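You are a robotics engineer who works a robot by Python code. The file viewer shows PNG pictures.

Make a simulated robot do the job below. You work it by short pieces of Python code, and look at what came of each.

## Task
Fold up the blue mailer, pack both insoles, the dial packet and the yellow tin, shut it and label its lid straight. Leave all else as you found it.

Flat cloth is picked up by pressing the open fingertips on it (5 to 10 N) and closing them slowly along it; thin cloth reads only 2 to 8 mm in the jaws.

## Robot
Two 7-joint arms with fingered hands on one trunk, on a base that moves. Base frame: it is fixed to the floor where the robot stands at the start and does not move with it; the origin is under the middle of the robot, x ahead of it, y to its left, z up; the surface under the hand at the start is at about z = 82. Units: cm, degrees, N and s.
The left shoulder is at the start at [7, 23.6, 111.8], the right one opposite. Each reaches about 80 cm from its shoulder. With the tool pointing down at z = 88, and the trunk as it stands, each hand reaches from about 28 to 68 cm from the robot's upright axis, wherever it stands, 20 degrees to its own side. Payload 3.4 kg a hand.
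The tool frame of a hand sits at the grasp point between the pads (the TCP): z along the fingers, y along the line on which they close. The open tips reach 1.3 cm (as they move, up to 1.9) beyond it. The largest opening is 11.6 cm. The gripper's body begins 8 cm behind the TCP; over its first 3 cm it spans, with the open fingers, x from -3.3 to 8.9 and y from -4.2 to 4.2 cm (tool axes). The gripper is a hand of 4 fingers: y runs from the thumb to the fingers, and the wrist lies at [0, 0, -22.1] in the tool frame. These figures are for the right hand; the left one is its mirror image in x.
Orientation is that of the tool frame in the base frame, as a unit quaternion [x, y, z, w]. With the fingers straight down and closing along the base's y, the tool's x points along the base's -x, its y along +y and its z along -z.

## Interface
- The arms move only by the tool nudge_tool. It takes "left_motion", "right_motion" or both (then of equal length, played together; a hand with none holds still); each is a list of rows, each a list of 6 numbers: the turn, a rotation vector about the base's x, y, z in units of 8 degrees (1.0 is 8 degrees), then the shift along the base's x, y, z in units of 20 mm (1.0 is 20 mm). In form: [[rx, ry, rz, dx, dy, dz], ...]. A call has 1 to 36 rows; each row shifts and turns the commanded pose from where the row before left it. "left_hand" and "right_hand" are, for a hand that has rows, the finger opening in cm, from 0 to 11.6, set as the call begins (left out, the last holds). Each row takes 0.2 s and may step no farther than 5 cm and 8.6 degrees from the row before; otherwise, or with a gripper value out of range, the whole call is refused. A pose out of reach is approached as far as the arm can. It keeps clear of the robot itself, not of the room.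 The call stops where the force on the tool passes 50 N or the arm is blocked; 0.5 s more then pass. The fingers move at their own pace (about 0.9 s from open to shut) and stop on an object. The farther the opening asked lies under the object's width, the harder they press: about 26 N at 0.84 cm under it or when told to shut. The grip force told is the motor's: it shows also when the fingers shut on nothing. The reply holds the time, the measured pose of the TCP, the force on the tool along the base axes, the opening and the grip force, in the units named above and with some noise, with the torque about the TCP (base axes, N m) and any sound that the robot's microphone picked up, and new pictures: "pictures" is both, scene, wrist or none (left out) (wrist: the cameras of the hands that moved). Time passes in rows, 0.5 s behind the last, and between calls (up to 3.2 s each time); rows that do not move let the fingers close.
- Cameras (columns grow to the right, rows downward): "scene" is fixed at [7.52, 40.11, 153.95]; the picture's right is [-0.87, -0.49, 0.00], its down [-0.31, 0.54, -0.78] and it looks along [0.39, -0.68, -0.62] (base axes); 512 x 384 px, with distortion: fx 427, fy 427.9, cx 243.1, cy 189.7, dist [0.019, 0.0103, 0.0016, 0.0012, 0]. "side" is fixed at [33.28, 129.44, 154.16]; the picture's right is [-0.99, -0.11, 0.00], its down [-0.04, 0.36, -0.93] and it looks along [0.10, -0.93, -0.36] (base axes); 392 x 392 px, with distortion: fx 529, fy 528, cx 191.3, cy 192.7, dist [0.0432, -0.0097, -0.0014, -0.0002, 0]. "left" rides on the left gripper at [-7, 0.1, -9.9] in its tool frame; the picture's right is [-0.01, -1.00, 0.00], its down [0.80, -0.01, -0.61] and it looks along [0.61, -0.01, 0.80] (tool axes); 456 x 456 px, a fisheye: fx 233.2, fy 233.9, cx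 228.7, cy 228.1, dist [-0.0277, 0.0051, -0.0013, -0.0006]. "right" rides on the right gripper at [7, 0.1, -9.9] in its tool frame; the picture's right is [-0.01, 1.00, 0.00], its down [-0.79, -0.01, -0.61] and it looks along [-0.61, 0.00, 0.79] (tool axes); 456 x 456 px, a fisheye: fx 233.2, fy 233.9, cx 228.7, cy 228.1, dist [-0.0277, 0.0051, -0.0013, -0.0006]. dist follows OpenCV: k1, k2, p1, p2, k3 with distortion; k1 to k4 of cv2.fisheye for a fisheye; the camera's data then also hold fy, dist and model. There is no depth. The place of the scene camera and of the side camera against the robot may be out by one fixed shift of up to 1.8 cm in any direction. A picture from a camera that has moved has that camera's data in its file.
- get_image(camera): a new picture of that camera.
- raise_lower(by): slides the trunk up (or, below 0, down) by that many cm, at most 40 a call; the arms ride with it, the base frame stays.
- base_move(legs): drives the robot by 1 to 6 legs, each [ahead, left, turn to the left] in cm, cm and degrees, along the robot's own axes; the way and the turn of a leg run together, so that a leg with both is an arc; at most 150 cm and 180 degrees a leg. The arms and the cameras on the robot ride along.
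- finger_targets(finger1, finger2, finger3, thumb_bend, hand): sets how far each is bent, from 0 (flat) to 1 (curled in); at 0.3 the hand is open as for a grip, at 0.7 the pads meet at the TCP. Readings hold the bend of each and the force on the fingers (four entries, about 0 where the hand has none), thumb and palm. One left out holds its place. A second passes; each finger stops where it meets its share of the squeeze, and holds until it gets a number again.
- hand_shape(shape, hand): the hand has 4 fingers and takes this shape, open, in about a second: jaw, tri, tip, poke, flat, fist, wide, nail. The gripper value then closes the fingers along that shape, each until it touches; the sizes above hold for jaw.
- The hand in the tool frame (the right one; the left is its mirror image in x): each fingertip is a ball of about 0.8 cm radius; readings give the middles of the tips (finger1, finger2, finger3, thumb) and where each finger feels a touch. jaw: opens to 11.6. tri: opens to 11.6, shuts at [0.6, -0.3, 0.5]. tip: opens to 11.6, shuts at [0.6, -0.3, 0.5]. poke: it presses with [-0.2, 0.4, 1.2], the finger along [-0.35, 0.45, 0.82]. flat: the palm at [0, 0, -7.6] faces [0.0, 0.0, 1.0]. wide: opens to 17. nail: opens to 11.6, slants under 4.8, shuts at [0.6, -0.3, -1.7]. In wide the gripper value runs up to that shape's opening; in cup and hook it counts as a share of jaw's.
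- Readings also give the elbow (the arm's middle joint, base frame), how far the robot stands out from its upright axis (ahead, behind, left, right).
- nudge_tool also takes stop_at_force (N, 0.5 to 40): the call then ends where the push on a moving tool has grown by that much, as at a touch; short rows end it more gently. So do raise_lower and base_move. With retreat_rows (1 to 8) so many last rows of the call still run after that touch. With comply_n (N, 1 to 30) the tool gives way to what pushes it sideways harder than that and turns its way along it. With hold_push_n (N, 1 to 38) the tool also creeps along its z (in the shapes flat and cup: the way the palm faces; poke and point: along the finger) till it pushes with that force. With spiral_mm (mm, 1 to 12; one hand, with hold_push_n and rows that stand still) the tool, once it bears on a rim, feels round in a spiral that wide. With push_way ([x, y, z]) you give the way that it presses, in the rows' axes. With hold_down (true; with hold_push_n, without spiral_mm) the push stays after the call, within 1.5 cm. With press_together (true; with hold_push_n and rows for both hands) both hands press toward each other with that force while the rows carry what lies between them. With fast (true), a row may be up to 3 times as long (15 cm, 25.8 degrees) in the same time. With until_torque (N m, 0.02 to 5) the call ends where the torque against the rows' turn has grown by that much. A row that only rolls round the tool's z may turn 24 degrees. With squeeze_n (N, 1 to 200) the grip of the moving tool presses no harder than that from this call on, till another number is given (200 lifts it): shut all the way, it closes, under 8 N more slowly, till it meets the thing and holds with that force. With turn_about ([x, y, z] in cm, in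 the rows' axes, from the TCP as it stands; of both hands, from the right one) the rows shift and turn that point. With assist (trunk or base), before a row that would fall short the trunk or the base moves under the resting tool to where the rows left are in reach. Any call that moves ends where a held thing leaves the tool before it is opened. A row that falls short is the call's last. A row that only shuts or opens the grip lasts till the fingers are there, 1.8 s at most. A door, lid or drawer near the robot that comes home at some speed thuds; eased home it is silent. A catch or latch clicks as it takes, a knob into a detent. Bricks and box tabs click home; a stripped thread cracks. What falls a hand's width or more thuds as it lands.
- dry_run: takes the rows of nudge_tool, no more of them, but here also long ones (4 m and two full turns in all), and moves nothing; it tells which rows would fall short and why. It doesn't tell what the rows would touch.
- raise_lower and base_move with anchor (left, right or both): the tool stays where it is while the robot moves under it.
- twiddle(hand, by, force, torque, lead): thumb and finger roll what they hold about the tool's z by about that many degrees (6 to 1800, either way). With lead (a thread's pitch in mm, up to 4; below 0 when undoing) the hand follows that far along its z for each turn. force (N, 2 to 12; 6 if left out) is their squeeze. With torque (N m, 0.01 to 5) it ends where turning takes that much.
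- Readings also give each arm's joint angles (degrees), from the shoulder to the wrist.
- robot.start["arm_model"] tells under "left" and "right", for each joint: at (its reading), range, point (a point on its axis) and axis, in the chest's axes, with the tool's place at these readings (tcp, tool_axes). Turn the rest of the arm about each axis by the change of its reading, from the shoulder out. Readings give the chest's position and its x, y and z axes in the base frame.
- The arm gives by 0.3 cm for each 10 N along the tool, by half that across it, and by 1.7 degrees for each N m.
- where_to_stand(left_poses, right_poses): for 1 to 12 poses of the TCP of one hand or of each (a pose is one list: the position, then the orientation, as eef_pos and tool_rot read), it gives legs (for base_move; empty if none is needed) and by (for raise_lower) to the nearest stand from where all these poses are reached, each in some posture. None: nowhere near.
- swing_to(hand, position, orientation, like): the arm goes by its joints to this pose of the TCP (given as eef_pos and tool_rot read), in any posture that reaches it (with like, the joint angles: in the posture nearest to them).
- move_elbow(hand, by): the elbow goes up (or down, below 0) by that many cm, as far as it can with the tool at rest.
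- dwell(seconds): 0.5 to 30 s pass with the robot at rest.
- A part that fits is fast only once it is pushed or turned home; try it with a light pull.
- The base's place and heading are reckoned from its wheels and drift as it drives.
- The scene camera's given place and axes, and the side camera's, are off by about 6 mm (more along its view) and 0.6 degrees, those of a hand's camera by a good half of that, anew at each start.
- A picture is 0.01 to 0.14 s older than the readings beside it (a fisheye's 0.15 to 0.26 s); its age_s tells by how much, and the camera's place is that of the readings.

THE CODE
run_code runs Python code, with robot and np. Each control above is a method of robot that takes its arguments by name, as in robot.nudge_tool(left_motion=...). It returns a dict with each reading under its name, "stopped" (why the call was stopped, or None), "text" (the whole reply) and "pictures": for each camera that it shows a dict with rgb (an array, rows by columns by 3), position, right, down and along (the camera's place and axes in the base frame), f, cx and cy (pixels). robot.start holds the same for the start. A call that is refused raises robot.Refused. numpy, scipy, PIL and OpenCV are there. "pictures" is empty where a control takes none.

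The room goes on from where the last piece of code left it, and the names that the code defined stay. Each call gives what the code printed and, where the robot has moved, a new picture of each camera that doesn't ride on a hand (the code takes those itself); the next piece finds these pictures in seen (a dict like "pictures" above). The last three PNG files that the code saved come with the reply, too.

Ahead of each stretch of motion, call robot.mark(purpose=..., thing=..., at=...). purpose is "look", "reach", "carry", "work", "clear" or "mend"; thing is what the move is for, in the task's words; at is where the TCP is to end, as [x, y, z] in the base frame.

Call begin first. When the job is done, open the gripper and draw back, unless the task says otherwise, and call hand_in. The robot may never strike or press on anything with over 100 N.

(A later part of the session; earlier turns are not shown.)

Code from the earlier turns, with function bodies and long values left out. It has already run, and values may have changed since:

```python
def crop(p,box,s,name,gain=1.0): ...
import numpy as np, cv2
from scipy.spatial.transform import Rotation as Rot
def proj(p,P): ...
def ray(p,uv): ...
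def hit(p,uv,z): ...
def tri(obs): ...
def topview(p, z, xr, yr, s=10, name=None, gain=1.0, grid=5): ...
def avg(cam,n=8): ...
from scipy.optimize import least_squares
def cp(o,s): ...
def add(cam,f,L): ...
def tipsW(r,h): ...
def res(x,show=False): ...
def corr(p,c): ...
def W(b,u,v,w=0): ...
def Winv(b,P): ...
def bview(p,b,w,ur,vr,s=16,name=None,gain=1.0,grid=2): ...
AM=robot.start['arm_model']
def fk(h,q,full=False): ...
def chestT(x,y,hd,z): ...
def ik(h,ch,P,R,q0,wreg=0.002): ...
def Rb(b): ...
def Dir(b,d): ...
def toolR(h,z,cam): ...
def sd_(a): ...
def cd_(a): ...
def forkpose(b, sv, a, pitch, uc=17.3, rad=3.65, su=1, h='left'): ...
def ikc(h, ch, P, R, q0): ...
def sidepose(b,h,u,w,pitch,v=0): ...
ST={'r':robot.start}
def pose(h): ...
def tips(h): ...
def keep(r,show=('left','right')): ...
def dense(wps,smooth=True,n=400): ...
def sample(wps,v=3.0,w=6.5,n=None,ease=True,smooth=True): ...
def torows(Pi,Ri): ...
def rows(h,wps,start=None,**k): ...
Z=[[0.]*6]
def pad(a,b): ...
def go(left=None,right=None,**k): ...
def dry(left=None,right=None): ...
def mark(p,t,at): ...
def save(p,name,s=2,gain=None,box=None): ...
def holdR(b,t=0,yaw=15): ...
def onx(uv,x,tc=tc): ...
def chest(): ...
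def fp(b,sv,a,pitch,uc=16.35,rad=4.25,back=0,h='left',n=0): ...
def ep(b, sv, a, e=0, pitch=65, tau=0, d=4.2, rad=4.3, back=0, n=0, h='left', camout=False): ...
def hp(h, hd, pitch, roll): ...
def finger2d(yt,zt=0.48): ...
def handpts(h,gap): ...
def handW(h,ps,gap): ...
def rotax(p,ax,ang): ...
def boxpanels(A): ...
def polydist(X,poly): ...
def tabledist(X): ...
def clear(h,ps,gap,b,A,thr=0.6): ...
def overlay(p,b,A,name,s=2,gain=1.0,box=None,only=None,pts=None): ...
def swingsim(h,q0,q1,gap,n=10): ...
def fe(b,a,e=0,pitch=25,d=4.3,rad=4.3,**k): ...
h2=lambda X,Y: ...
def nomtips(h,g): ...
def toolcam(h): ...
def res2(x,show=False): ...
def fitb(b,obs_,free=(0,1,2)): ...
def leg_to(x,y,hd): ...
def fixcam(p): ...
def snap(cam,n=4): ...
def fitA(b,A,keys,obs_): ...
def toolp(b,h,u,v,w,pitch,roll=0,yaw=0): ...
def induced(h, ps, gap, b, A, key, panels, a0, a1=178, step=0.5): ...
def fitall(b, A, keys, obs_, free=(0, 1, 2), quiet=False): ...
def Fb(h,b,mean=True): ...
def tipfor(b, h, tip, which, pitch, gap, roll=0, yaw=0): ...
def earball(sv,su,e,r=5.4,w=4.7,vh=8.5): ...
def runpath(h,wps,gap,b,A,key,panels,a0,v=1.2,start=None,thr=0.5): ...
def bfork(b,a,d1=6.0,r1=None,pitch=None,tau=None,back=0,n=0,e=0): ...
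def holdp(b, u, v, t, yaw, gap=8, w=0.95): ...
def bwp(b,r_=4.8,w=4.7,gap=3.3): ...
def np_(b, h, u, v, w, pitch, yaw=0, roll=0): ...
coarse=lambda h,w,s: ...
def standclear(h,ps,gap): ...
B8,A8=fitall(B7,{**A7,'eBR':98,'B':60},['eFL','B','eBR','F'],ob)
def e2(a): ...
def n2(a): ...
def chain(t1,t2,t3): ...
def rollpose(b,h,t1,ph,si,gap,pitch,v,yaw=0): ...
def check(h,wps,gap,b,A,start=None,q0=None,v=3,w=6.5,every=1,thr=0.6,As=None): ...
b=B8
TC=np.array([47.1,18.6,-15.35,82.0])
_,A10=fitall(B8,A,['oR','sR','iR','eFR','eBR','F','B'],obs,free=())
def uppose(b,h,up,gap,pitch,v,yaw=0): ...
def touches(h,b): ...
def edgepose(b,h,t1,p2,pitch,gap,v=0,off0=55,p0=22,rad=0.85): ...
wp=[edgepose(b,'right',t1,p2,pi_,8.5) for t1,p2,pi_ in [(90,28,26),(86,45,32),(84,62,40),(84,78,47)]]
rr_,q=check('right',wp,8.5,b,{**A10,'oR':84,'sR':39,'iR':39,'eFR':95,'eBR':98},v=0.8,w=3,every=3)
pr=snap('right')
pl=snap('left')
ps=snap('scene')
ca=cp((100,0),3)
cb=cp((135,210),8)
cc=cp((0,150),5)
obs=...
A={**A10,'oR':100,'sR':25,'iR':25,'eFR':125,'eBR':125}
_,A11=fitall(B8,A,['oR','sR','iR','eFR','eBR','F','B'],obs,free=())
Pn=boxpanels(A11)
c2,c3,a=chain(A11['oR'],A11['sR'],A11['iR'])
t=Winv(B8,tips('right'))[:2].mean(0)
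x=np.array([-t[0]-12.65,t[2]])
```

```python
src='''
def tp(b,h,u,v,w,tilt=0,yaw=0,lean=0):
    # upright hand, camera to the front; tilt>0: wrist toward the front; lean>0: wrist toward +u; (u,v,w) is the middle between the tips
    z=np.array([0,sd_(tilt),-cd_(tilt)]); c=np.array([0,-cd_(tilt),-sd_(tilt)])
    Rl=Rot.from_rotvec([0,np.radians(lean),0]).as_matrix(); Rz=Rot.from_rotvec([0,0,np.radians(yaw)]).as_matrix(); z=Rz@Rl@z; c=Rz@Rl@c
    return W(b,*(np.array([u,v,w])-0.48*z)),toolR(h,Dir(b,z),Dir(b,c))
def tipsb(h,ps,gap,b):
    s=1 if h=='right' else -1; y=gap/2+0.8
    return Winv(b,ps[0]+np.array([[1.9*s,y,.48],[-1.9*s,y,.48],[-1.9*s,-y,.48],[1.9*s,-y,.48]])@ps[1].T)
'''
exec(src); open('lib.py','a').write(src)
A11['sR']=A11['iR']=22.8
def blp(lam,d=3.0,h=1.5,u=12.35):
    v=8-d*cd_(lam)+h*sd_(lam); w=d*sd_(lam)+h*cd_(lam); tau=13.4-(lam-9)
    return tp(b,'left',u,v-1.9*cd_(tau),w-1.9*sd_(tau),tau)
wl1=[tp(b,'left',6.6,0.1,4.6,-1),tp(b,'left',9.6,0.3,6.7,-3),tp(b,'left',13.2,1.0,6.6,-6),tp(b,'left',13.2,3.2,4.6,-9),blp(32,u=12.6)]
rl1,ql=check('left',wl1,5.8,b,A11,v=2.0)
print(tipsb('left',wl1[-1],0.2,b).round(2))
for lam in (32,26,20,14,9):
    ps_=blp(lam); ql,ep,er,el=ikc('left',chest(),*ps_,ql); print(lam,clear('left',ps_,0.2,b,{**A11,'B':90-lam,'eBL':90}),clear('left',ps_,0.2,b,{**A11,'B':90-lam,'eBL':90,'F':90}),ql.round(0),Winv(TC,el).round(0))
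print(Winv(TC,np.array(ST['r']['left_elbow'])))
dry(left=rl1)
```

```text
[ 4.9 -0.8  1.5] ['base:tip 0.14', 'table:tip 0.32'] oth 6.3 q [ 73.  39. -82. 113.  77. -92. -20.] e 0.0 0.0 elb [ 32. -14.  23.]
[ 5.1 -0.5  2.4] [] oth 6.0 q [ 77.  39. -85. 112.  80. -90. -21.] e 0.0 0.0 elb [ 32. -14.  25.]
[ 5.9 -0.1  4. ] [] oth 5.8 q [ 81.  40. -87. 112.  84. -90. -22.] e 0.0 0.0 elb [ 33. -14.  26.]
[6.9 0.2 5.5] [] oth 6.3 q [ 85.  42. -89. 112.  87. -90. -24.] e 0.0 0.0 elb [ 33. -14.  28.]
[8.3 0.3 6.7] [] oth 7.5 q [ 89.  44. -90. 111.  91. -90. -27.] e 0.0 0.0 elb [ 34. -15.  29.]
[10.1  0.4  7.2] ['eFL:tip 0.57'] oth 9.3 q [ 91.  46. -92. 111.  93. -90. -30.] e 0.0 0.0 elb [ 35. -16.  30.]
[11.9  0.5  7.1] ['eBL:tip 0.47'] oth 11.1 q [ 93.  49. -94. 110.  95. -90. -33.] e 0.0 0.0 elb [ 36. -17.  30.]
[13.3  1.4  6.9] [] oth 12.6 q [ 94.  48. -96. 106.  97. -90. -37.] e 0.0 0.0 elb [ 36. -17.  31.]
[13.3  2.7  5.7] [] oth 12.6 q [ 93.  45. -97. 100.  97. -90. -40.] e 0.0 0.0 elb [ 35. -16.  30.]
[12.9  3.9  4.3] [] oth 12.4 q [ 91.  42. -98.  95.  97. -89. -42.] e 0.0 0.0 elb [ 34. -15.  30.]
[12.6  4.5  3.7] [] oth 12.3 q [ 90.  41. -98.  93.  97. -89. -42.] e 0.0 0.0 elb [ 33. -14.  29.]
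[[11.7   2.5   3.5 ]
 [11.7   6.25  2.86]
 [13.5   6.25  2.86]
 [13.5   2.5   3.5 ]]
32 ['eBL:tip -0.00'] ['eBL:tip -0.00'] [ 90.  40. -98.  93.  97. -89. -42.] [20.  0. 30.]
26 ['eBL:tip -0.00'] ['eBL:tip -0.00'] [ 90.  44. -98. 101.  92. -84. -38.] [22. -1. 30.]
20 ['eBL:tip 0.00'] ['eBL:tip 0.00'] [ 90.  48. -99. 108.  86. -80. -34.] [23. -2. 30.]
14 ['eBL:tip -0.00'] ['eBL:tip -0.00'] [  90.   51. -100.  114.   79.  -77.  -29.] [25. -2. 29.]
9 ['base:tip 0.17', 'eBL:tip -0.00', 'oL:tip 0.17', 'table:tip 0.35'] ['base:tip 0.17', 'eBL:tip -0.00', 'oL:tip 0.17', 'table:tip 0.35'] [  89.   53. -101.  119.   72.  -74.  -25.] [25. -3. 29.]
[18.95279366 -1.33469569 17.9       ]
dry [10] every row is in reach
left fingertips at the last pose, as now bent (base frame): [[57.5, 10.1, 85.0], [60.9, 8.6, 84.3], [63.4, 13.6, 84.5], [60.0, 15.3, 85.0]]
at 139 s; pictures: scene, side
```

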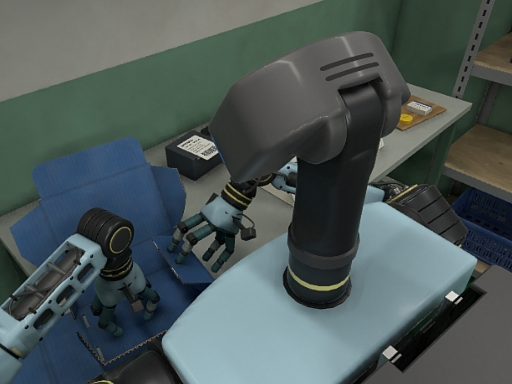

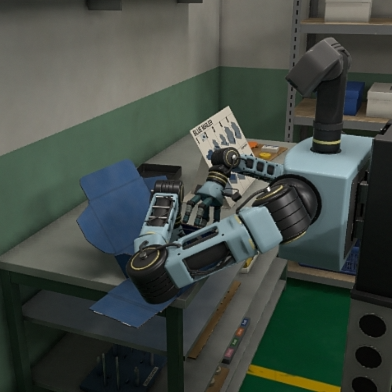

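```python
src='''
def ULpose(b,h,U,L,zdes,gap):
    # U: rear upper tip (finger2), L: aim of the rear lower tip (finger3); v of U is found from the span if it is None
    U=list(U); L=np.array(L,float); D=gap+1.6
    if U[1] is None: U[1]=L[1]+np.sqrt(D**2-(U[0]-L[0])**2-(U[2]-L[2])**2)
    U=np.array(U,float); y=Dir(b,U-L); y/=np.linalg.norm(y); z=Dir(b,zdes); z=z-y*(z@y); z/=np.linalg.norm(z); x=np.cross(y,z)
    R=np.stack([x,y,z],1); s=1 if h=='right' else -1
    return W(b,*U)-R@np.array([-1.9*s,D/2,0.48]),R
def Upt(t1,p2,si,f=0.5):
    c2,c3,a=chain(t1,p2*f,p2*(1-f)); up=c3+si*e2(a)+0.9*n2(a); return -12.65-up[0],up[1]
'''
exec(src); open('lib.py','a').write(src)
def show(h,ps_,gap,A,q):
    q,ep,er,el=ikc(h,chest(),*ps_,q); print(tipsb(h,ps_,gap,b).round(1).tolist(),clear(h,ps_,gap,b,A,0.5),q.round(0),'e %.1f %.1f'%(ep,er)); return q
q=np.array(ST['r']['right_joint angles'])
Aq=lambda t1,p2,F:{**A11,'oR':t1,'sR':p2/2,'iR':p2/2,'F':F,'B':81,'eFR':90,'eBR':98,'eBL':90}
k3=[uppose(b,'right',(-4.68,11.95),8.5,36,0),uppose(b,'right',(-1.15,12.35),8.5,16,0)]
for p_ in k3: q=show('right',p_,8.5,Aq(88,30,64),q)
u_,w_=Upt(88,30,4.3); print(u_,w_)
k4=[ULpose(b,'right',(u_,None,w_),(-14.4,-5.8,3.6),(1,0,-.25),8.5),ULpose(b,'right',(u_,None,w_-.1),(-14.0,-11.3,4.2),(1,0,-.2),8.5),ULpose(b,'right',(u_,None,w_-.1),(-11.4,-11.4,4.1),(1,0,-.1),8.5)]
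for p_ in k4: q=show('right',p_,8.5,Aq(88,30,64),q)
k4.append(ULpose(b,'right',(u_,None,w_-.1),(-11.0,-9.15,4.0),(1,0,-.1),8.5)); q=show('right',k4[-1],8.5,Aq(88,30,87),q)
k5=[]
for p2,si,Lw,zd in [(55,4.4,3.8,-.35),(88,4.4,3.4,-.65),(115,4.3,3.0,-1.0)]:
    u_,w_=Upt(91,p2,si); k5.append(ULpose(b,'right',(u_,None,w_),(-11.0,-9.12,Lw),(1,0,zd),8.5)); q=show('right',k5[-1],8.5,Aq(91,p2,87),q)
for L_ in [(-14,-8,3.2),(-16,-5,3.1),(-17,-0.5,3)]:
    D=np.array([u_,0,w_])-np.array(L_); 
    p_=ULpose(b,'right',(u_,-0.5,w_),L_,(1,0,-1.6),8.5); q=show('right',p_,8.5,Aq(91,115,80),q)
```

```text
[[-8.0, -1.9, 12.0], [-8.0, 1.9, 12.0], [-13.9, 1.9, 3.8], [-13.9, -1.9, 3.8]] ['oR:tip 0.22', 'iR:dist -0.67'] [ 23.  48. -30. 122. -89.  67. 138.] e 0.0 0.0
[[-11.5, -1.9, 12.3], [-11.5, 1.9, 12.3], [-14.3, 1.9, 2.6], [-14.3, -1.9, 2.6]] ['iR:tip -0.02'] [  4.  42. -14. 115. -72.  65. 113.] e 0.0 0.0
-11.52846062598663 12.346719762442616
[[-11.1, -5.1, 13.9], [-11.5, -1.6, 12.3], [-14.4, -5.8, 3.6], [-14.0, -9.3, 5.1]] ['iR:tip -0.00'] [ -6.  50. -11. 127. -70.  59. 140.] e 0.0 0.0
[[-11.1, -8.9, 14.3], [-11.5, -5.7, 12.2], [-14.0, -11.3, 4.2], [-13.6, -14.5, 6.3]] ['iR:tip -0.05'] [-18.  53.  -5. 135. -68.  56. 146.] e 0.0 0.0
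[[-11.3, -8.5, 14.5], [-11.5, -5.4, 12.2], [-11.4, -11.4, 4.1], [-11.2, -14.5, 6.3]] ['F:tip 0.36', 'eFR:dist 0.49', 'iR:tip -0.05'] [-26.  41.  -5. 132. -62.  54. 133.] e 0.0 0.0
[[-11.3, -6.4, 14.4], [-11.5, -3.3, 12.2], [-11.0, -9.2, 4.0], [-10.8, -12.2, 6.2]] ['F:tip 0.04', 'eFR:dist 0.27', 'iR:tip -0.05'] [-22.  38.  -7. 128. -62.  54. 132.] e 0.0 0.0
[[-8.2, -5.5, 13.6], [-9.0, -2.6, 11.3], [-11.0, -9.1, 3.8], [-10.2, -12.0, 6.1]] ['F:tip 0.02', 'eFR:dist 0.19', 'oR:dist 0.40', 'iR:tip -0.00'] [  9.  68. -37. 134. -61.  32. 151.] e 0.0 0.0
[[-6.0, -3.8, 11.4], [-7.6, -1.4, 8.9], [-11.0, -9.1, 3.4], [-9.4, -11.6, 5.8]] ['F:tip 0.04', 'eFR:dist 0.18', 'oR:dist 0.41', 'iR:tip 0.00'] [ 116.   59. -140.  135.  -33.   11.  156.] e 0.0 0.0
[[-5.3, -2.2, 9.1], [-7.7, -0.4, 6.7], [-11.0, -9.1, 3.0], [-8.7, -11.0, 5.3]] ['F:tip 0.06', 'eFR:dist 0.24', 'oR:dist 0.50', 'iR:tip -0.00'] [ 127.   41. -147.  132.  -26.    8.  172.] e 0.7 1.5
[[-5.3, -3.1, 8.2], [-7.7, -0.5, 6.7], [-13.8, -7.8, 3.3], [-11.5, -10.4, 4.8]] ['oR:tip 0.30', 'iR:tip -0.00'] [ 136.   27. -147.  126.  -27.   20.  172.] e 1.2 3.0
[[-6.2, -3.9, 7.6], [-7.7, -0.5, 6.7], [-16.0, -5.0, 3.1], [-14.5, -8.4, 4.0]] ['iR:tip -0.00'] [ 137.   28. -147.  127.  -41.   25.  166.] e 0.0 0.0
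[[-7.7, -4.3, 6.7], [-7.7, -0.5, 6.7], [-17.0, -0.5, 3.0], [-17.0, -4.3, 3.0]] ['iR:tip -0.00'] [ 120.   43. -129.  125.  -74.   42.  163.] e 0.0 0.0
at 139 s; pictures: none, as the robot has not moved
```

```python
def ikp(h,P,R,q0,wq=0.004):
    ch=chest(); Pc=ch[1].T@(np.array(P)-ch[0]); Rc=ch[1].T@R; rg=np.array(AM[h]['range']); q0=np.clip(np.array(q0,float),rg[:,0]+.5,rg[:,1]-.5)
    def r(q):
        T,Rt=fk(h,q); m=np.minimum(q-rg[:,0],rg[:,1]-q)
        return np.r_[T-Pc,Rot.from_matrix(Rt@Rc.T).as_rotvec()*30,(q-q0)*wq,0.01*np.maximum(0,10-m)]
    f=least_squares(r,q0,bounds=(rg[:,0],rg[:,1])); e=r(f.x)
    return f.x,np.linalg.norm(e[:3]),np.degrees(np.linalg.norm(e[3:6])/30),ch[1]@fk(h,f.x,True)[2][3]+ch[0]
def show(h,ps_,gap,A,q):
    q,ep,er,el=ikp(h,*ps_,q); print(tipsb(h,ps_,gap,b).round(1).tolist(),clear(h,ps_,gap,b,A,0.5),q.round(0),'e %.1f %.1f'%(ep,er),Winv(b,el).round(0)); return q
q0=np.array(ST['r']['right_joint angles']); q=q0
for pi_ in (55,65,75,82,90): q=show('right',np_(b,'right',-12.3,-1.5,4,pi_),2,{},q)
print(); q=q0
for p_ in k3+k4: q=show('right',p_,8.5,Aq(88,30,87),q)
q4_=q
for zs in ([-.15,-.25,-.4],[-.2,-.35,-.55]):
  print(); q=q4_
  for (p2,si,Lw),zd in zip([(55,4.4,3.6),(88,4.4,3.0),(100,4.4,2.6)],zs):
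    u_,w_=Upt(91,p2,si); q=show('right',ULpose(b,'right',(u_,None,w_),(-11.0,-9.12,Lw),(1,0,zd),8.5),8.5,Aq(91,p2,87),q)
  for L_,zd in [((-13.9,-7.8,3.0),-.8),((-15.5,-4.5,2.7),-1.1),((-16,-1.0,2.5),-1.4)]:
    q=show('right',ULpose(b,'right',(u_,-1.0,w_),L_,(1,0,zd),8.5),8.5,Aq(91,100,80),q)
```

```text
[[-10.8, -3.4, 5.0], [-10.8, 0.4, 5.0], [-13.8, 0.4, 3.0], [-13.8, -3.4, 3.0]] [] [  32.   47.  -41.  125. -103.   78.  151.] e 0.0 0.0 [-49. -18.  14.]
[[-10.7, -3.4, 4.8], [-10.7, 0.4, 4.8], [-13.9, 0.4, 3.2], [-13.9, -3.4, 3.2]] [] [  40.   42.  -46.  124. -108.   89.  158.] e 0.0 0.0 [-47. -15.  14.]
[[-10.6, -3.4, 4.5], [-10.6, 0.4, 4.5], [-14.0, 0.4, 3.5], [-14.0, -3.4, 3.5]] [] [  46.   36.  -52.  121. -112.   99.  163.] e 0.0 0.0 [-44. -13.  15.]
[[-10.5, -3.4, 4.3], [-10.5, 0.4, 4.3], [-14.1, 0.4, 3.7], [-14.1, -3.4, 3.7]] [] [  50.   31.  -55.  118. -114.  106.  166.] e 0.0 0.0 [-42. -11.  15.]
[[-10.5, -3.4, 4.0], [-10.5, 0.4, 4.0], [-14.1, 0.4, 4.0], [-14.1, -3.4, 4.0]] [] [  57.   28.  -62.  115. -113.  111.  170.] e 0.0 0.0 [-40.  -9.  17.]

[[-8.0, -1.9, 12.0], [-8.0, 1.9, 12.0], [-13.9, 1.9, 3.8], [-13.9, -1.9, 3.8]] ['oR:tip 0.22', 'iR:dist -0.67'] [ 23.  48. -30. 122. -89.  67. 138.] e 0.0 0.0 [-50. -21.  13.]
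[[-11.5, -1.9, 12.3], [-11.5, 1.9, 12.3], [-14.3, 1.9, 2.6], [-14.3, -1.9, 2.6]] ['iR:tip -0.02'] [  4.  42. -14. 115. -72.  65. 113.] e 0.0 0.0 [-49. -27.   9.]
[[-11.1, -5.1, 13.9], [-11.5, -1.6, 12.3], [-14.4, -5.8, 3.6], [-14.0, -9.3, 5.1]] ['iR:tip -0.00'] [ -6.  50. -11. 127. -70.  59. 140.] e 0.0 0.0 [-52. -29.  12.]
[[-11.1, -8.9, 14.3], [-11.5, -5.7, 12.2], [-14.0, -11.3, 4.2], [-13.6, -14.5, 6.3]] ['iR:tip -0.05'] [-18.  53.  -5. 135. -68.  56. 146.] e 0.0 0.0 [-53. -33.  13.]
[[-11.3, -8.5, 14.5], [-11.5, -5.4, 12.2], [-11.4, -11.4, 4.1], [-11.2, -14.5, 6.3]] ['iR:tip -0.05'] [-26.  41.  -5. 132. -62.  54. 133.] e 0.0 0.0 [-49. -37.  10.]
[[-11.3, -6.4, 14.4], [-11.5, -3.3, 12.2], [-11.0, -9.2, 4.0], [-10.8, -12.2, 6.2]] ['F:tip 0.04', 'eFR:dist 0.27', 'iR:tip -0.05'] [-22.  38.  -7. 128. -62.  54. 132.] e 0.0 0.0 [-48. -36.   8.]

[[-8.7, -5.8, 13.6], [-9.0, -2.8, 11.3], [-11.0, -9.1, 3.6], [-10.6, -12.1, 5.9]] ['F:tip 0.03', 'eFR:dist 0.07', 'oR:dist 0.26', 'iR:tip -0.00'] [ -8.  45. -15. 128. -72.  57. 151.] e 0.0 0.0 [-50. -31.  10.]
[[-6.9, -4.2, 11.7], [-7.6, -1.7, 8.9], [-11.0, -9.1, 3.0], [-10.3, -11.6, 5.8]] ['F:dist -0.01', 'eFR:dist -0.01', 'oR:dist 0.17', 'iR:tip 0.00'] [  7.  48. -26. 125. -75.  60. 169.] e 0.0 0.0 [-50. -26.  11.]
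[[-6.4, -3.7, 10.7], [-7.5, -1.3, 7.9], [-11.0, -9.1, 2.6], [-9.9, -11.5, 5.4]] ['F:dist 0.06', 'eFR:dist 0.06', 'oR:dist 0.24', 'iR:tip -0.00'] [ 41.  66. -64. 127. -64.  39. 172.] e 0.0 0.0 [-54. -20.  20.]
[[-5.9, -3.9, 9.9], [-7.5, -1.0, 7.9], [-13.6, -7.5, 3.2], [-12.1, -10.4, 5.2]] ['F:dist 0.46', 'eFR:tip 0.36', 'oR:tip 0.12', 'iR:tip -0.00'] [ 117.   53. -133.  128.  -50.   29.  172.] e 0.0 0.0 [-51. -13.  36.]
[[-6.5, -4.6, 8.8], [-7.5, -1.0, 7.9], [-15.4, -4.5, 2.7], [-14.5, -8.0, 3.6]] ['iR:tip -0.00'] [ 126.   46. -139.  129.  -59.   28.  166.] e 0.0 0.0 [-48. -13.  40.]
[[-7.5, -4.8, 7.9], [-7.5, -1.0, 7.9], [-16.0, -1.0, 2.5], [-16.0, -4.8, 2.5]] ['iR:tip -0.00'] [ 124.   47. -137.  128.  -66.   30.  151.] e 0.0 0.0 [-49. -13.  39.]

[[-8.6, -5.8, 13.6], [-9.0, -2.8, 11.3], [-11.0, -9.1, 3.6], [-10.5, -12.1, 5.9]] ['F:tip 0.03', 'eFR:dist 0.10', 'oR:dist 0.30', 'iR:tip -0.00'] [ -9.  45. -14. 130. -74.  56. 153.] e 0.0 0.0 [-50. -31.  10.]
[[-6.7, -4.2, 11.6], [-7.6, -1.7, 8.9], [-11.0, -9.1, 3.0], [-10.1, -11.7, 5.7]] ['F:dist 0.05', 'eFR:dist 0.05', 'oR:dist 0.24', 'iR:tip 0.00'] [ 16.  58. -37. 128. -73.  49. 172.] e 0.0 0.0 [-53. -24.  15.]
[[-6.1, -3.7, 10.5], [-7.5, -1.3, 7.9], [-11.0, -9.1, 2.6], [-9.6, -11.5, 5.2]] ['F:tip 0.08', 'eFR:dist 0.14', 'oR:dist 0.33', 'iR:tip -0.00'] [  87.   67. -112.  131.  -56.   23.  172.] e 0.0 0.1 [-54. -17.  28.]
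[[-5.9, -3.9, 9.9], [-7.5, -1.0, 7.9], [-13.6, -7.5, 3.2], [-12.1, -10.4, 5.2]] ['F:dist 0.46', 'eFR:tip 0.36', 'oR:tip 0.12', 'iR:tip -0.00'] [ 117.   53. -133.  128.  -50.   29.  172.] e 0.0 0.0 [-50. -13.  36.]
[[-6.5, -4.6, 8.8], [-7.5, -1.0, 7.9], [-15.4, -4.5, 2.7], [-14.5, -8.0, 3.6]] ['iR:tip -0.00'] [ 126.   46. -139.  129.  -59.   28.  166.] e 0.0 0.0 [-48. -13.  40.]
[[-7.5, -4.8, 7.9], [-7.5, -1.0, 7.9], [-16.0, -1.0, 2.5], [-16.0, -4.8, 2.5]] ['iR:tip -0.00'] [ 124.   47. -137.  128.  -66.   30.  151.] e 0.0 0.0 [-49. -13.  39.]
at 139 s; pictures: none, as the robot has not moved
```

```python
def blp(lam,d=6.4,h=1.1,u=12.35,lean=-6):
    v=8-d*cd_(lam)+h*sd_(lam); w=d*sd_(lam)+h*cd_(lam); tau=16-(lam-9)
    return tp(b,'left',u,v-1.9*cd_(tau),w-1.9*sd_(tau),tau,lean=lean)
print(tipsb('left',blp(9),0.2,b).round(2), tipsb('left',blp(9,lean=6),0.2,b).round(2))
wl1=[tp(b,'left',6.6,0.1,4.6,-1),tp(b,'left',9.3,0.3,6.8,-3,lean=-2),tp(b,'left',12.2,0.5,6.8,-6,lean=-5),blp(32,u=12.5)]
rl1,ql=check('left',wl1,5.8,b,A11,v=2.0)
ql=np.array(ST['r']['left_joint angles'])
for lam in (32,26,20,14,9):
    ql=show('left',blp(lam),0.2,{**A11,'B':90-lam,'eBL':90},ql); print(clear('left',blp(lam),5.8,b,{**A11,'B':90-lam,'eBL':90}))
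overlay(pl,B8,A11,'a.png',2,only=['eFL','eBL','base']); overlay(pr,B8,A11,'b.png',5,gain=2,box=(290,30,420,160),only=['eFL','eBL','F']); overlay(ps,B8,A11,'c.png',7,gain=1.6,box=(30,250,150,384),only=['eFL','eBL','F'])
```

```text
[[11.51 -1.8   0.95]
 [11.4   1.85  1.99]
 [13.19  1.85  2.18]
 [13.3  -1.8   1.14]] [[11.4  -1.8   1.14]
 [11.51  1.85  2.18]
 [13.3   1.85  1.99]
 [13.19 -1.8   0.95]]
[ 4.9 -0.8  1.5] ['base:tip 0.14', 'table:tip 0.32'] oth 6.3 q [ 73.  39. -82. 113.  77. -92. -20.] e 0.0 0.0 elb [ 32. -14.  23.]
[ 5.1 -0.5  2.4] [] oth 6.0 q [ 77.  39. -85. 112.  80. -90. -21.] e 0.0 0.0 elb [ 32. -14.  25.]
[ 5.9 -0.1  4. ] [] oth 5.8 q [ 81.  40. -87. 112.  84. -90. -22.] e 0.0 0.0 elb [ 33. -14.  26.]
[7.  0.2 5.5] [] oth 6.3 q [ 86.  42. -89. 111.  88. -90. -24.] e 0.0 0.0 elb [ 33. -14.  28.]
[8.2 0.3 6.9] [] oth 7.4 q [ 91.  43. -92. 111.  92. -90. -26.] e 0.0 0.0 elb [ 34. -15.  30.]
[10.   0.3  7.3] [] oth 9.0 q [ 95.  44. -96. 110.  94. -90. -28.] e 0.0 0.0 elb [ 34. -15.  31.]
[11.9  0.4  7.3] [] oth 10.8 q [  98.   45. -100.  109.   97.  -90.  -31.] e 0.0 0.0 elb [ 35. -16.  32.]
[12.4  1.1  5.9] ['eBL:tip 0.49'] oth 11.4 q [  98.   43. -102.  105.   96.  -90.  -33.] e 0.0 0.0 elb [ 34. -15.  32.]
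[12.5  1.3  5. ] [] oth 11.6 q [  97.   42. -103.  104.   96.  -89.  -33.] e 0.0 0.0 elb [ 34. -15.  32.]
[[11.4, -0.6, 4.7], [11.5, 3.2, 4.2], [13.3, 3.2, 4.4], [13.2, -0.6, 4.9]] ['eBL:tip -0.03'] [  68.   41.  -69.  104.   78. -109.  -34.] e 0.0 0.0 [ 33. -15.  22.]
[]
[[11.5, -1.1, 3.8], [11.5, 2.7, 3.7], [13.2, 2.7, 3.9], [13.2, -1.1, 4.0]] ['eFL:dist 0.10', 'eBL:tip -0.01'] [  67.   44.  -70.  112.   74. -105.  -31.] e 0.0 0.0 [ 34. -17.  22.]
[]
[[11.5, -1.4, 2.8], [11.4, 2.4, 3.1], [13.2, 2.4, 3.3], [13.3, -1.4, 3.0]] ['eFL:dist -0.61', 'eBL:tip -0.02'] [  65.   48.  -70.  118.   68. -101.  -29.] e 0.0 0.0 [ 35. -18.  22.]
[]
[[11.5, -1.7, 1.8], [11.4, 2.1, 2.5], [13.2, 2.1, 2.7], [13.3, -1.7, 2.0]] ['eFL:dist -0.78', 'eBL:tip -0.04'] [ 63.  51. -72. 124.  62. -97. -27.] e 0.0 0.0 [ 36. -19.  22.]
['eFL:prox 0.57']
[[11.5, -1.8, 0.9], [11.4, 1.9, 2.0], [13.2, 1.9, 2.2], [13.3, -1.8, 1.1]] ['base:tip 0.05', 'eFL:prox -0.54', 'eBL:tip -0.06', 'oL:tip 0.24', 'table:tip 0.23'] [ 61.  53. -73. 128.  55. -94. -25.] e 0.0 0.0 [ 37. -20.  21.]
['base:tip -0.24', 'eFL:prox -0.12', 'oL:tip 0.53', 'table:tip -0.06']
at 139 s; pictures: a.png, b.png, c.png
```

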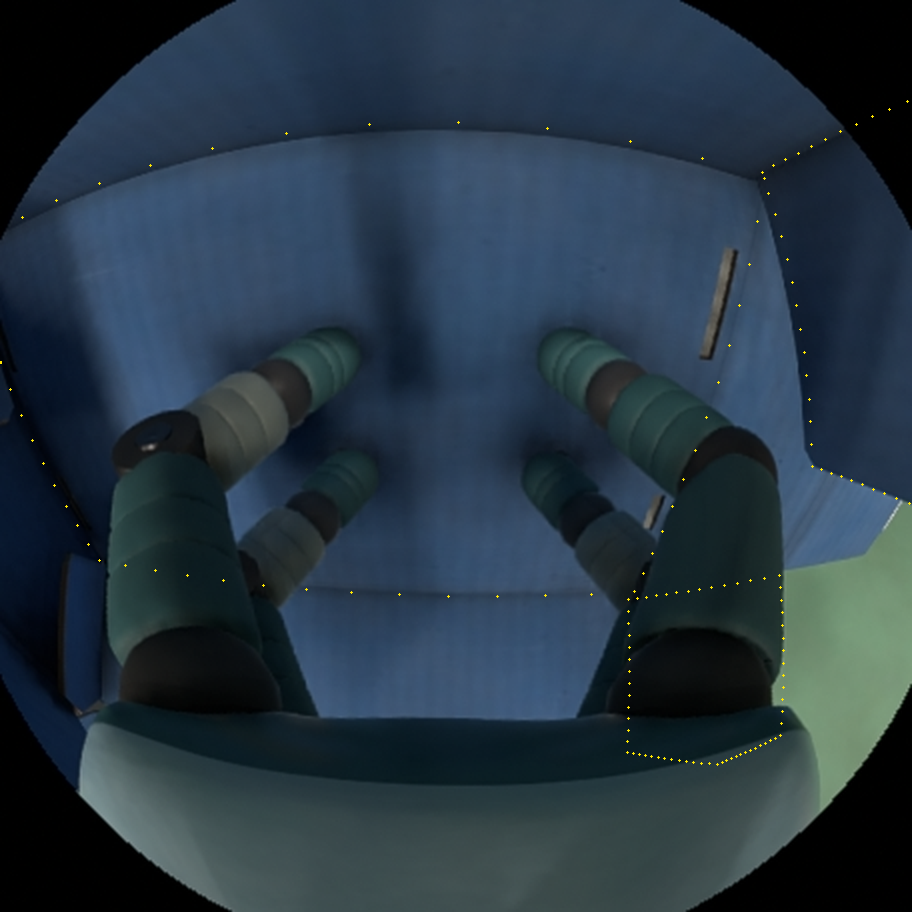

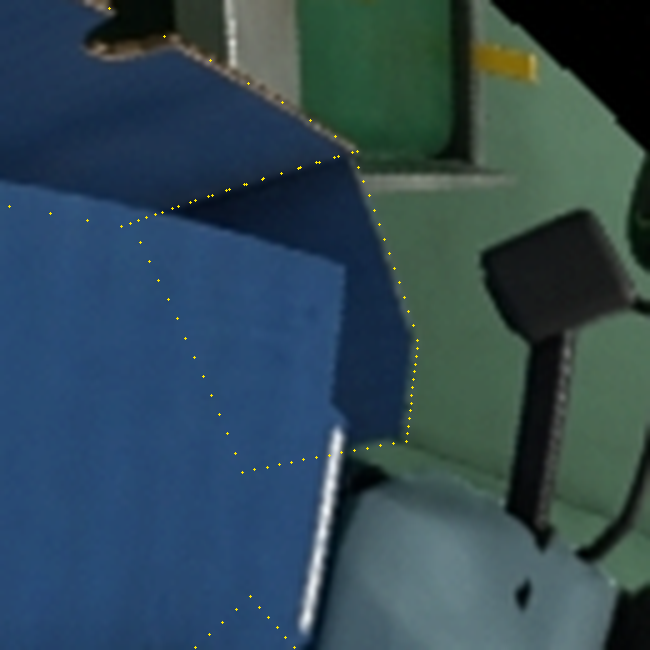

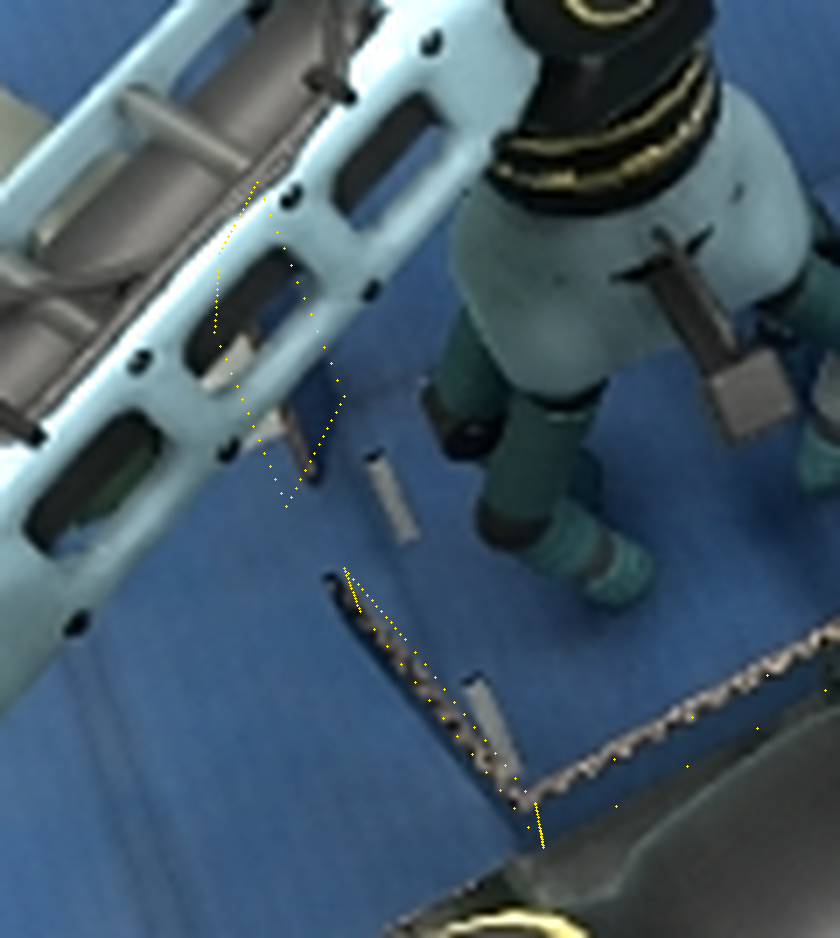

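```python
mark('reach','blue mailer back-left ear',wl1[-1][0])
r=go(left=rows('left',wl1,v=2.0),left_hand=5.8)
print(touches('right',b),Winv(b,tips('left')).round(2),Fb('right',b))
pr=snap('right'); pl=snap('left'); ps=snap('scene')
overlay(pl,B8,A11,'a.png',2,gain=1.3,only=['eFL','eBL','base','B','F','oL']); overlay(pr,B8,A11,'b.png',2,gain=2); overlay(ps,B8,A11,'c.png',3,box=(0,110,300,384))
```

```text
t 141.1 stopped: None
  | left joints allow a turn about the tool's z of: [140.0, -200.0]
  | stops so far: 1
  left P [57.63, 13.3, 86.55] F [0.2, 0.6, 0.3] T [-0.01, -0.03, 0.0] gap 5.86 grip 0.0 ff [0.0, 0.1, 0.0, 0.0, 0.1, 0.0] q [75.0, 43.3, -78.2, 106.0, 82.5, -103.3, -32.5]
  right P [46.42, -6.98, 90.05] F [0.2, -0.1, 2.4] T [0.07, -0.01, 0.01] gap 8.56 grip 0.0 ff [0.9, 1.0, 0.0, 0.1, 0.0, 0.0] q [32.6, 45.5, -36.9, 123.6, -97.4, 74.9, 149.9]
    right_touch [[1.88, 5.02, 1.18], [-1.89, 4.94, 1.09], None, None]
[(0, [-5.99, -1.94, 10.51], [0.43, 0.04, -0.53]), (1, [-6.13, 1.83, 10.51], [0.29, -0.05, -0.54])] [[ 9.03 -0.84  3.76]
 [ 9.07  2.91  3.27]
 [16.47  3.04  4.17]
 [16.38 -0.78  4.59]] [-0.    0.22  2.4 ]
at 141 s; pictures: scene, side, a.png, b.png, c.png
```

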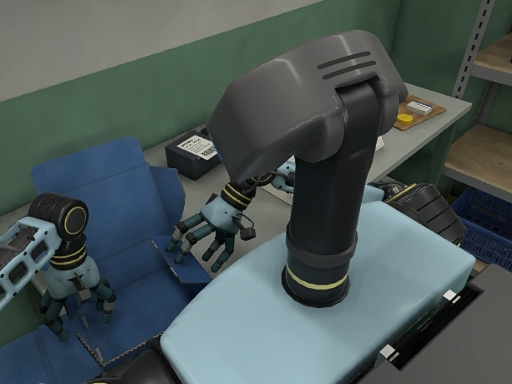

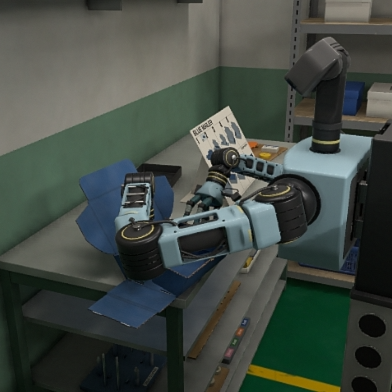

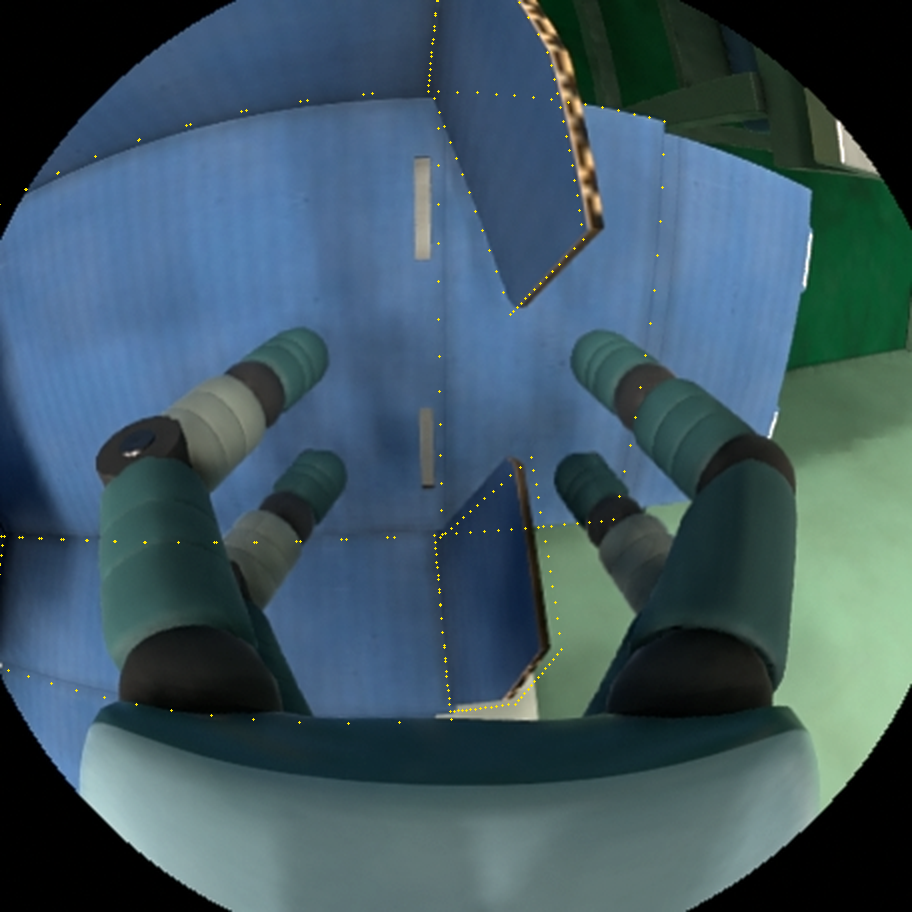

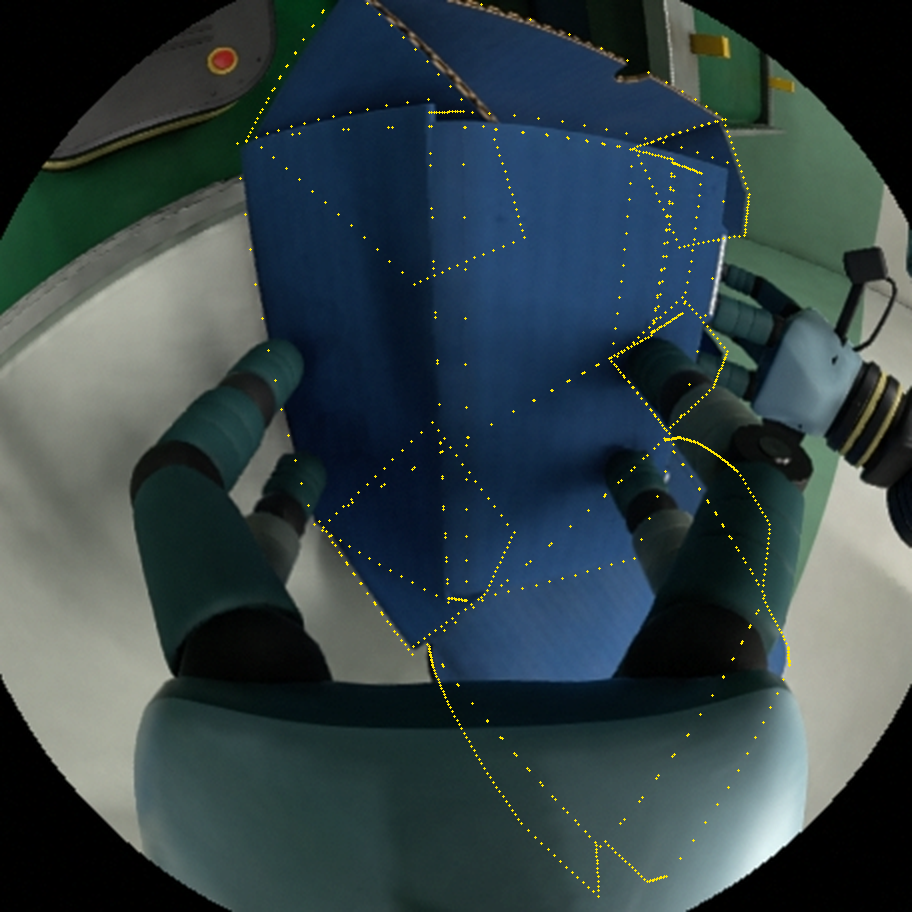

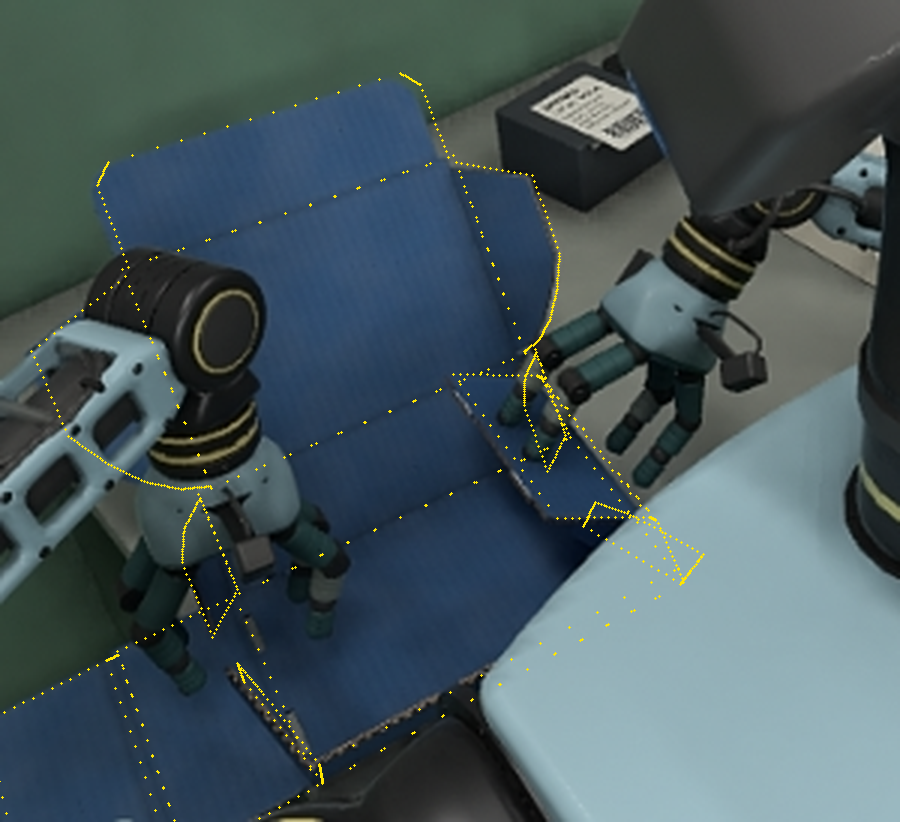

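```python
save(pl,'a.png',4,gain=1.4,box=(180,20,330,180)); save(pl,'b.png',6,gain=1.8,box=(190,200,310,365))
```

```text
at 141 s; pictures: a.png, b.png
```

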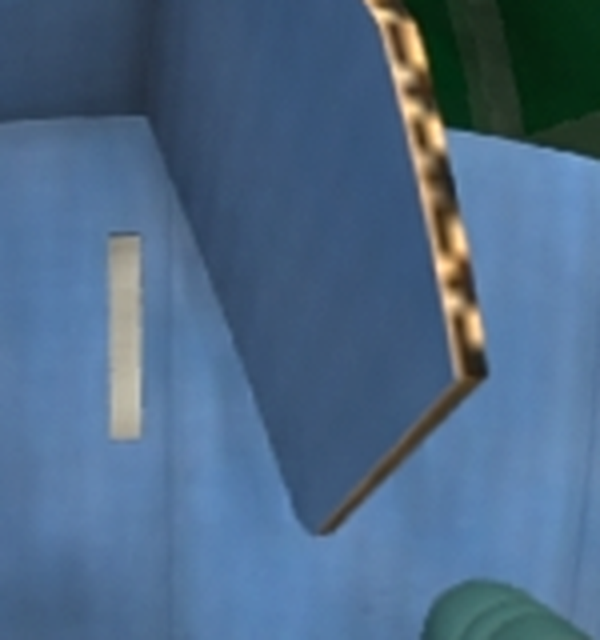

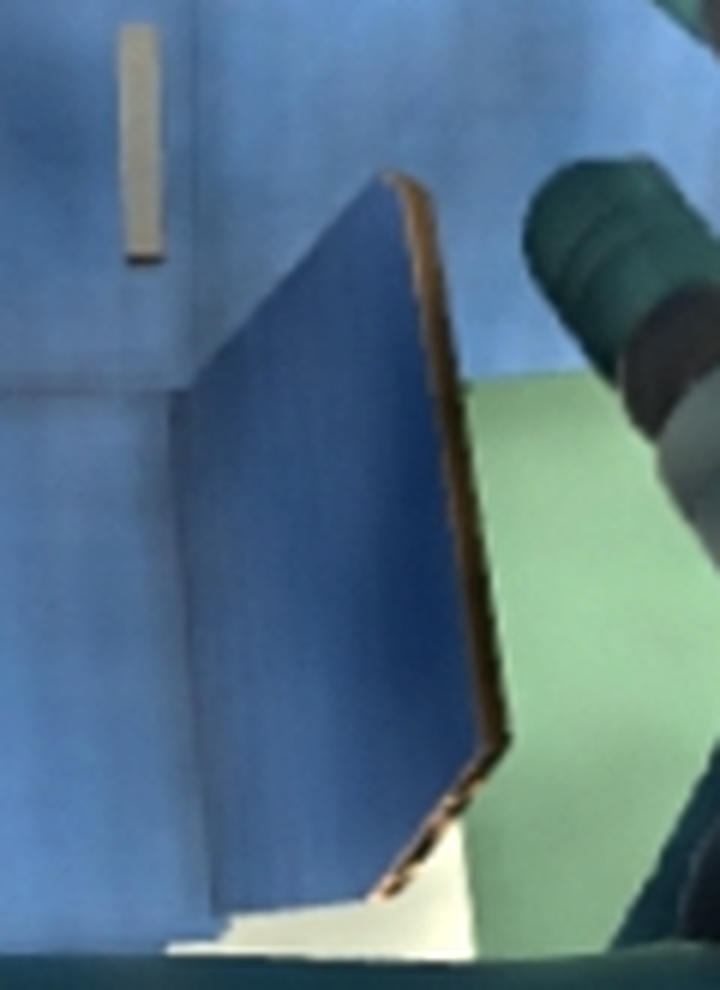

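```python
ca=cp((180,20),4); cb=cp((190,200),6)
obs=[(pl,'base',(12.07,-5.8),ca(125,233)),(pl,'base',(12.07,-2.6),ca(125,439)),(pl,'base',(12.07,2.6),cb(139,26)),(pl,'base',(12.07,5.8),cb(146,262)),
(pl,'eFL',(19.9,-13.45),ca(472,378)),(pl,'eFL',(19.9,-8.6),ca(322,533)),(pl,'eBL',(19.9,13.45),cb(495,742)),(pl,'eBL',(19.9,8.6),cb(410,180)),(pl,'eBL',(17.35,14.73),cb(382,897)),
(pl,'oL',(20.1,-8),h2(665,121)),(pl,'iL',(27.85,-7.4),h2(811,190)),(pr,'oR',(-12.65,-8),h2(240,147)),(pr,'oR',(-20.1,-8),h2(432,103)),(pr,'iR',(-27.85,-7.4),h2(728,170))]
B9,A12=fitall(B8,{**A11},['F','B','eFL','eBL','oL','oR'],obs)
T=Winv(B9,tips('left')); print(T.round(2))
lam=90-A12['B']; m=(T[1]+T[2])/2; print('d,h',(8-m[1])*cd_(lam)+m[2]*sd_(lam),-(8-m[1])*sd_(lam)+m[2]*cd_(lam))
print(boxpanels(A12)['eBL'].round(2))
```

```text
fit [ 51.15   2.47 -25.59  82.13] {'F': 63.3, 'B': 58.7, 'eFL': 75.9, 'eBL': 76.0, 'oL': -0.6, 'oR': 103.1}
 res [-0.5, 0.3, 0.1, -0.8, 0.2, 1.6, 0.5, 1.3, 0.5, -0.1, -0.5, 1.5, 0.2, 0.0, -0.2, -0.9, 0.2, 2.0, -0.1, -0.1, 0.2, -1.8, -0.1, -0.6, -0.2, 0.5, -0.0, -2.8]
[[ 8.92 -0.84  3.76]
 [ 8.94  2.91  3.27]
 [16.34  3.08  4.17]
 [16.27 -0.75  4.59]]
d,h 6.208721268861198 0.5830287449959894
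[[12.35  8.16  0.26]
 [14.18  1.95  4.14]
 [14.18  4.57  8.46]
 [13.56  7.35  8.27]
 [12.35 11.66  6.03]]
at 141 s; pictures: none, as the robot has not moved
```

```python
b=B9
def blp(lam,d=6.35,h=1.15,u=12.38,lean=-6):
    v=8-d*cd_(lam)+h*sd_(lam); w=d*sd_(lam)+h*cd_(lam); tau=16.5-(lam-9)
    return tp(b,'left',u,v-1.9*cd_(tau),w-1.9*sd_(tau),tau,lean=lean)
t_=blp(31.3); mark('reach','blue mailer back-left ear',t_[0])
r=go(left=rows('left',[t_],n=1),left_hand=4.8)
print(Winv(b,tips('left')).round(2))
r=keep(robot.finger_targets(finger1=0.69,finger2=0.725,finger3=0.76,hand='left'))
print(r['left_bend'],Winv(b,tips('left')).round(2),touches('left',b))
pr=snap('right'); pl=snap('left'); ps=snap('scene')
overlay(pl,b,{**A12,'eBL':90},'a.png',2,gain=1.3,only=['eFL','eBL','base','B','F','oL']); overlay(ps,b,{**A12,'eBL':90},'c.png',3,box=(0,110,300,384))
```

```text
t 141.9 stopped: None
  | left joints allow a turn about the tool's z of: [140.0, -200.0]
  | stops so far: 1
  left P [57.74, 12.9, 87.19] F [0.7, 0.1, -0.8] T [0.0, 0.02, -0.02] gap 4.69 grip 0.1 ff [0.1, 0.0, 0.1, 0.1, 0.1, 0.0] q [75.5, 43.3, -77.7, 106.8, 82.3, -103.4, -31.1]
  right P [46.42, -6.97, 90.05] F [-1.1, -1.0, 2.6] T [0.1, -0.06, 0.02] gap 8.51 grip 0.1 ff [0.9, 1.1, 0.1, 0.1, 0.0, 0.0] q [32.6, 45.5, -36.9, 123.5, -97.4, 74.9, 149.9]
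    right_touch [[1.92, 4.91, 1.11], [-1.9, 5.02, 1.05], None, None]
[[ 9.08 -0.52  4.41]
 [ 9.13  3.29  3.97]
 [15.49  3.28  4.71]
 [15.33 -0.5   5.08]]
t 143.4 stopped: None
  | stops so far: 1
  left P [57.72, 12.9, 87.22] F [-0.6, 0.6, 1.3] T [-0.05, -0.01, 0.01] gap 2.71 grip 6.5 ff [0.0, 6.6, 6.5, 0.0, 0.0, 0.1] q [75.5, 43.4, -77.6, 106.9, 82.4, -103.4, -31.1]
    left_mean force [-0.06, 0.1, -0.13]
    left_touch [None, [1.83, 0.43, 0.49], [2.01, 0.08, 0.13], None]
  right P [46.41, -6.97, 90.05] F [0.3, 0.1, 2.2] T [0.12, -0.03, 0.01] gap 8.48 grip 0.2 ff [1.1, 1.1, 0.0, 0.0, 0.0, 0.1] q [32.6, 45.5, -36.9, 123.5, -97.4, 74.9, 149.9]
    right_mean force [-0.16, -0.68, 2.04]
    right_touch [[1.94, 4.89, 1.11], [-1.91, 4.91, 1.14], None, None]
[0.69, 0.69, 0.72, 0.53] [[11.25 -0.52  4.67]
 [11.3   3.27  4.35]
 [12.79  3.35  4.78]
 [15.43 -0.5   5.1 ]] [(1, [11.89, 3.19, 4.37], [0.59, -0.08, 0.02]), (2, [12.2, 3.4, 4.75], [-0.59, 0.06, -0.04])]
at 143 s; pictures: scene, side, a.png, c.png
```

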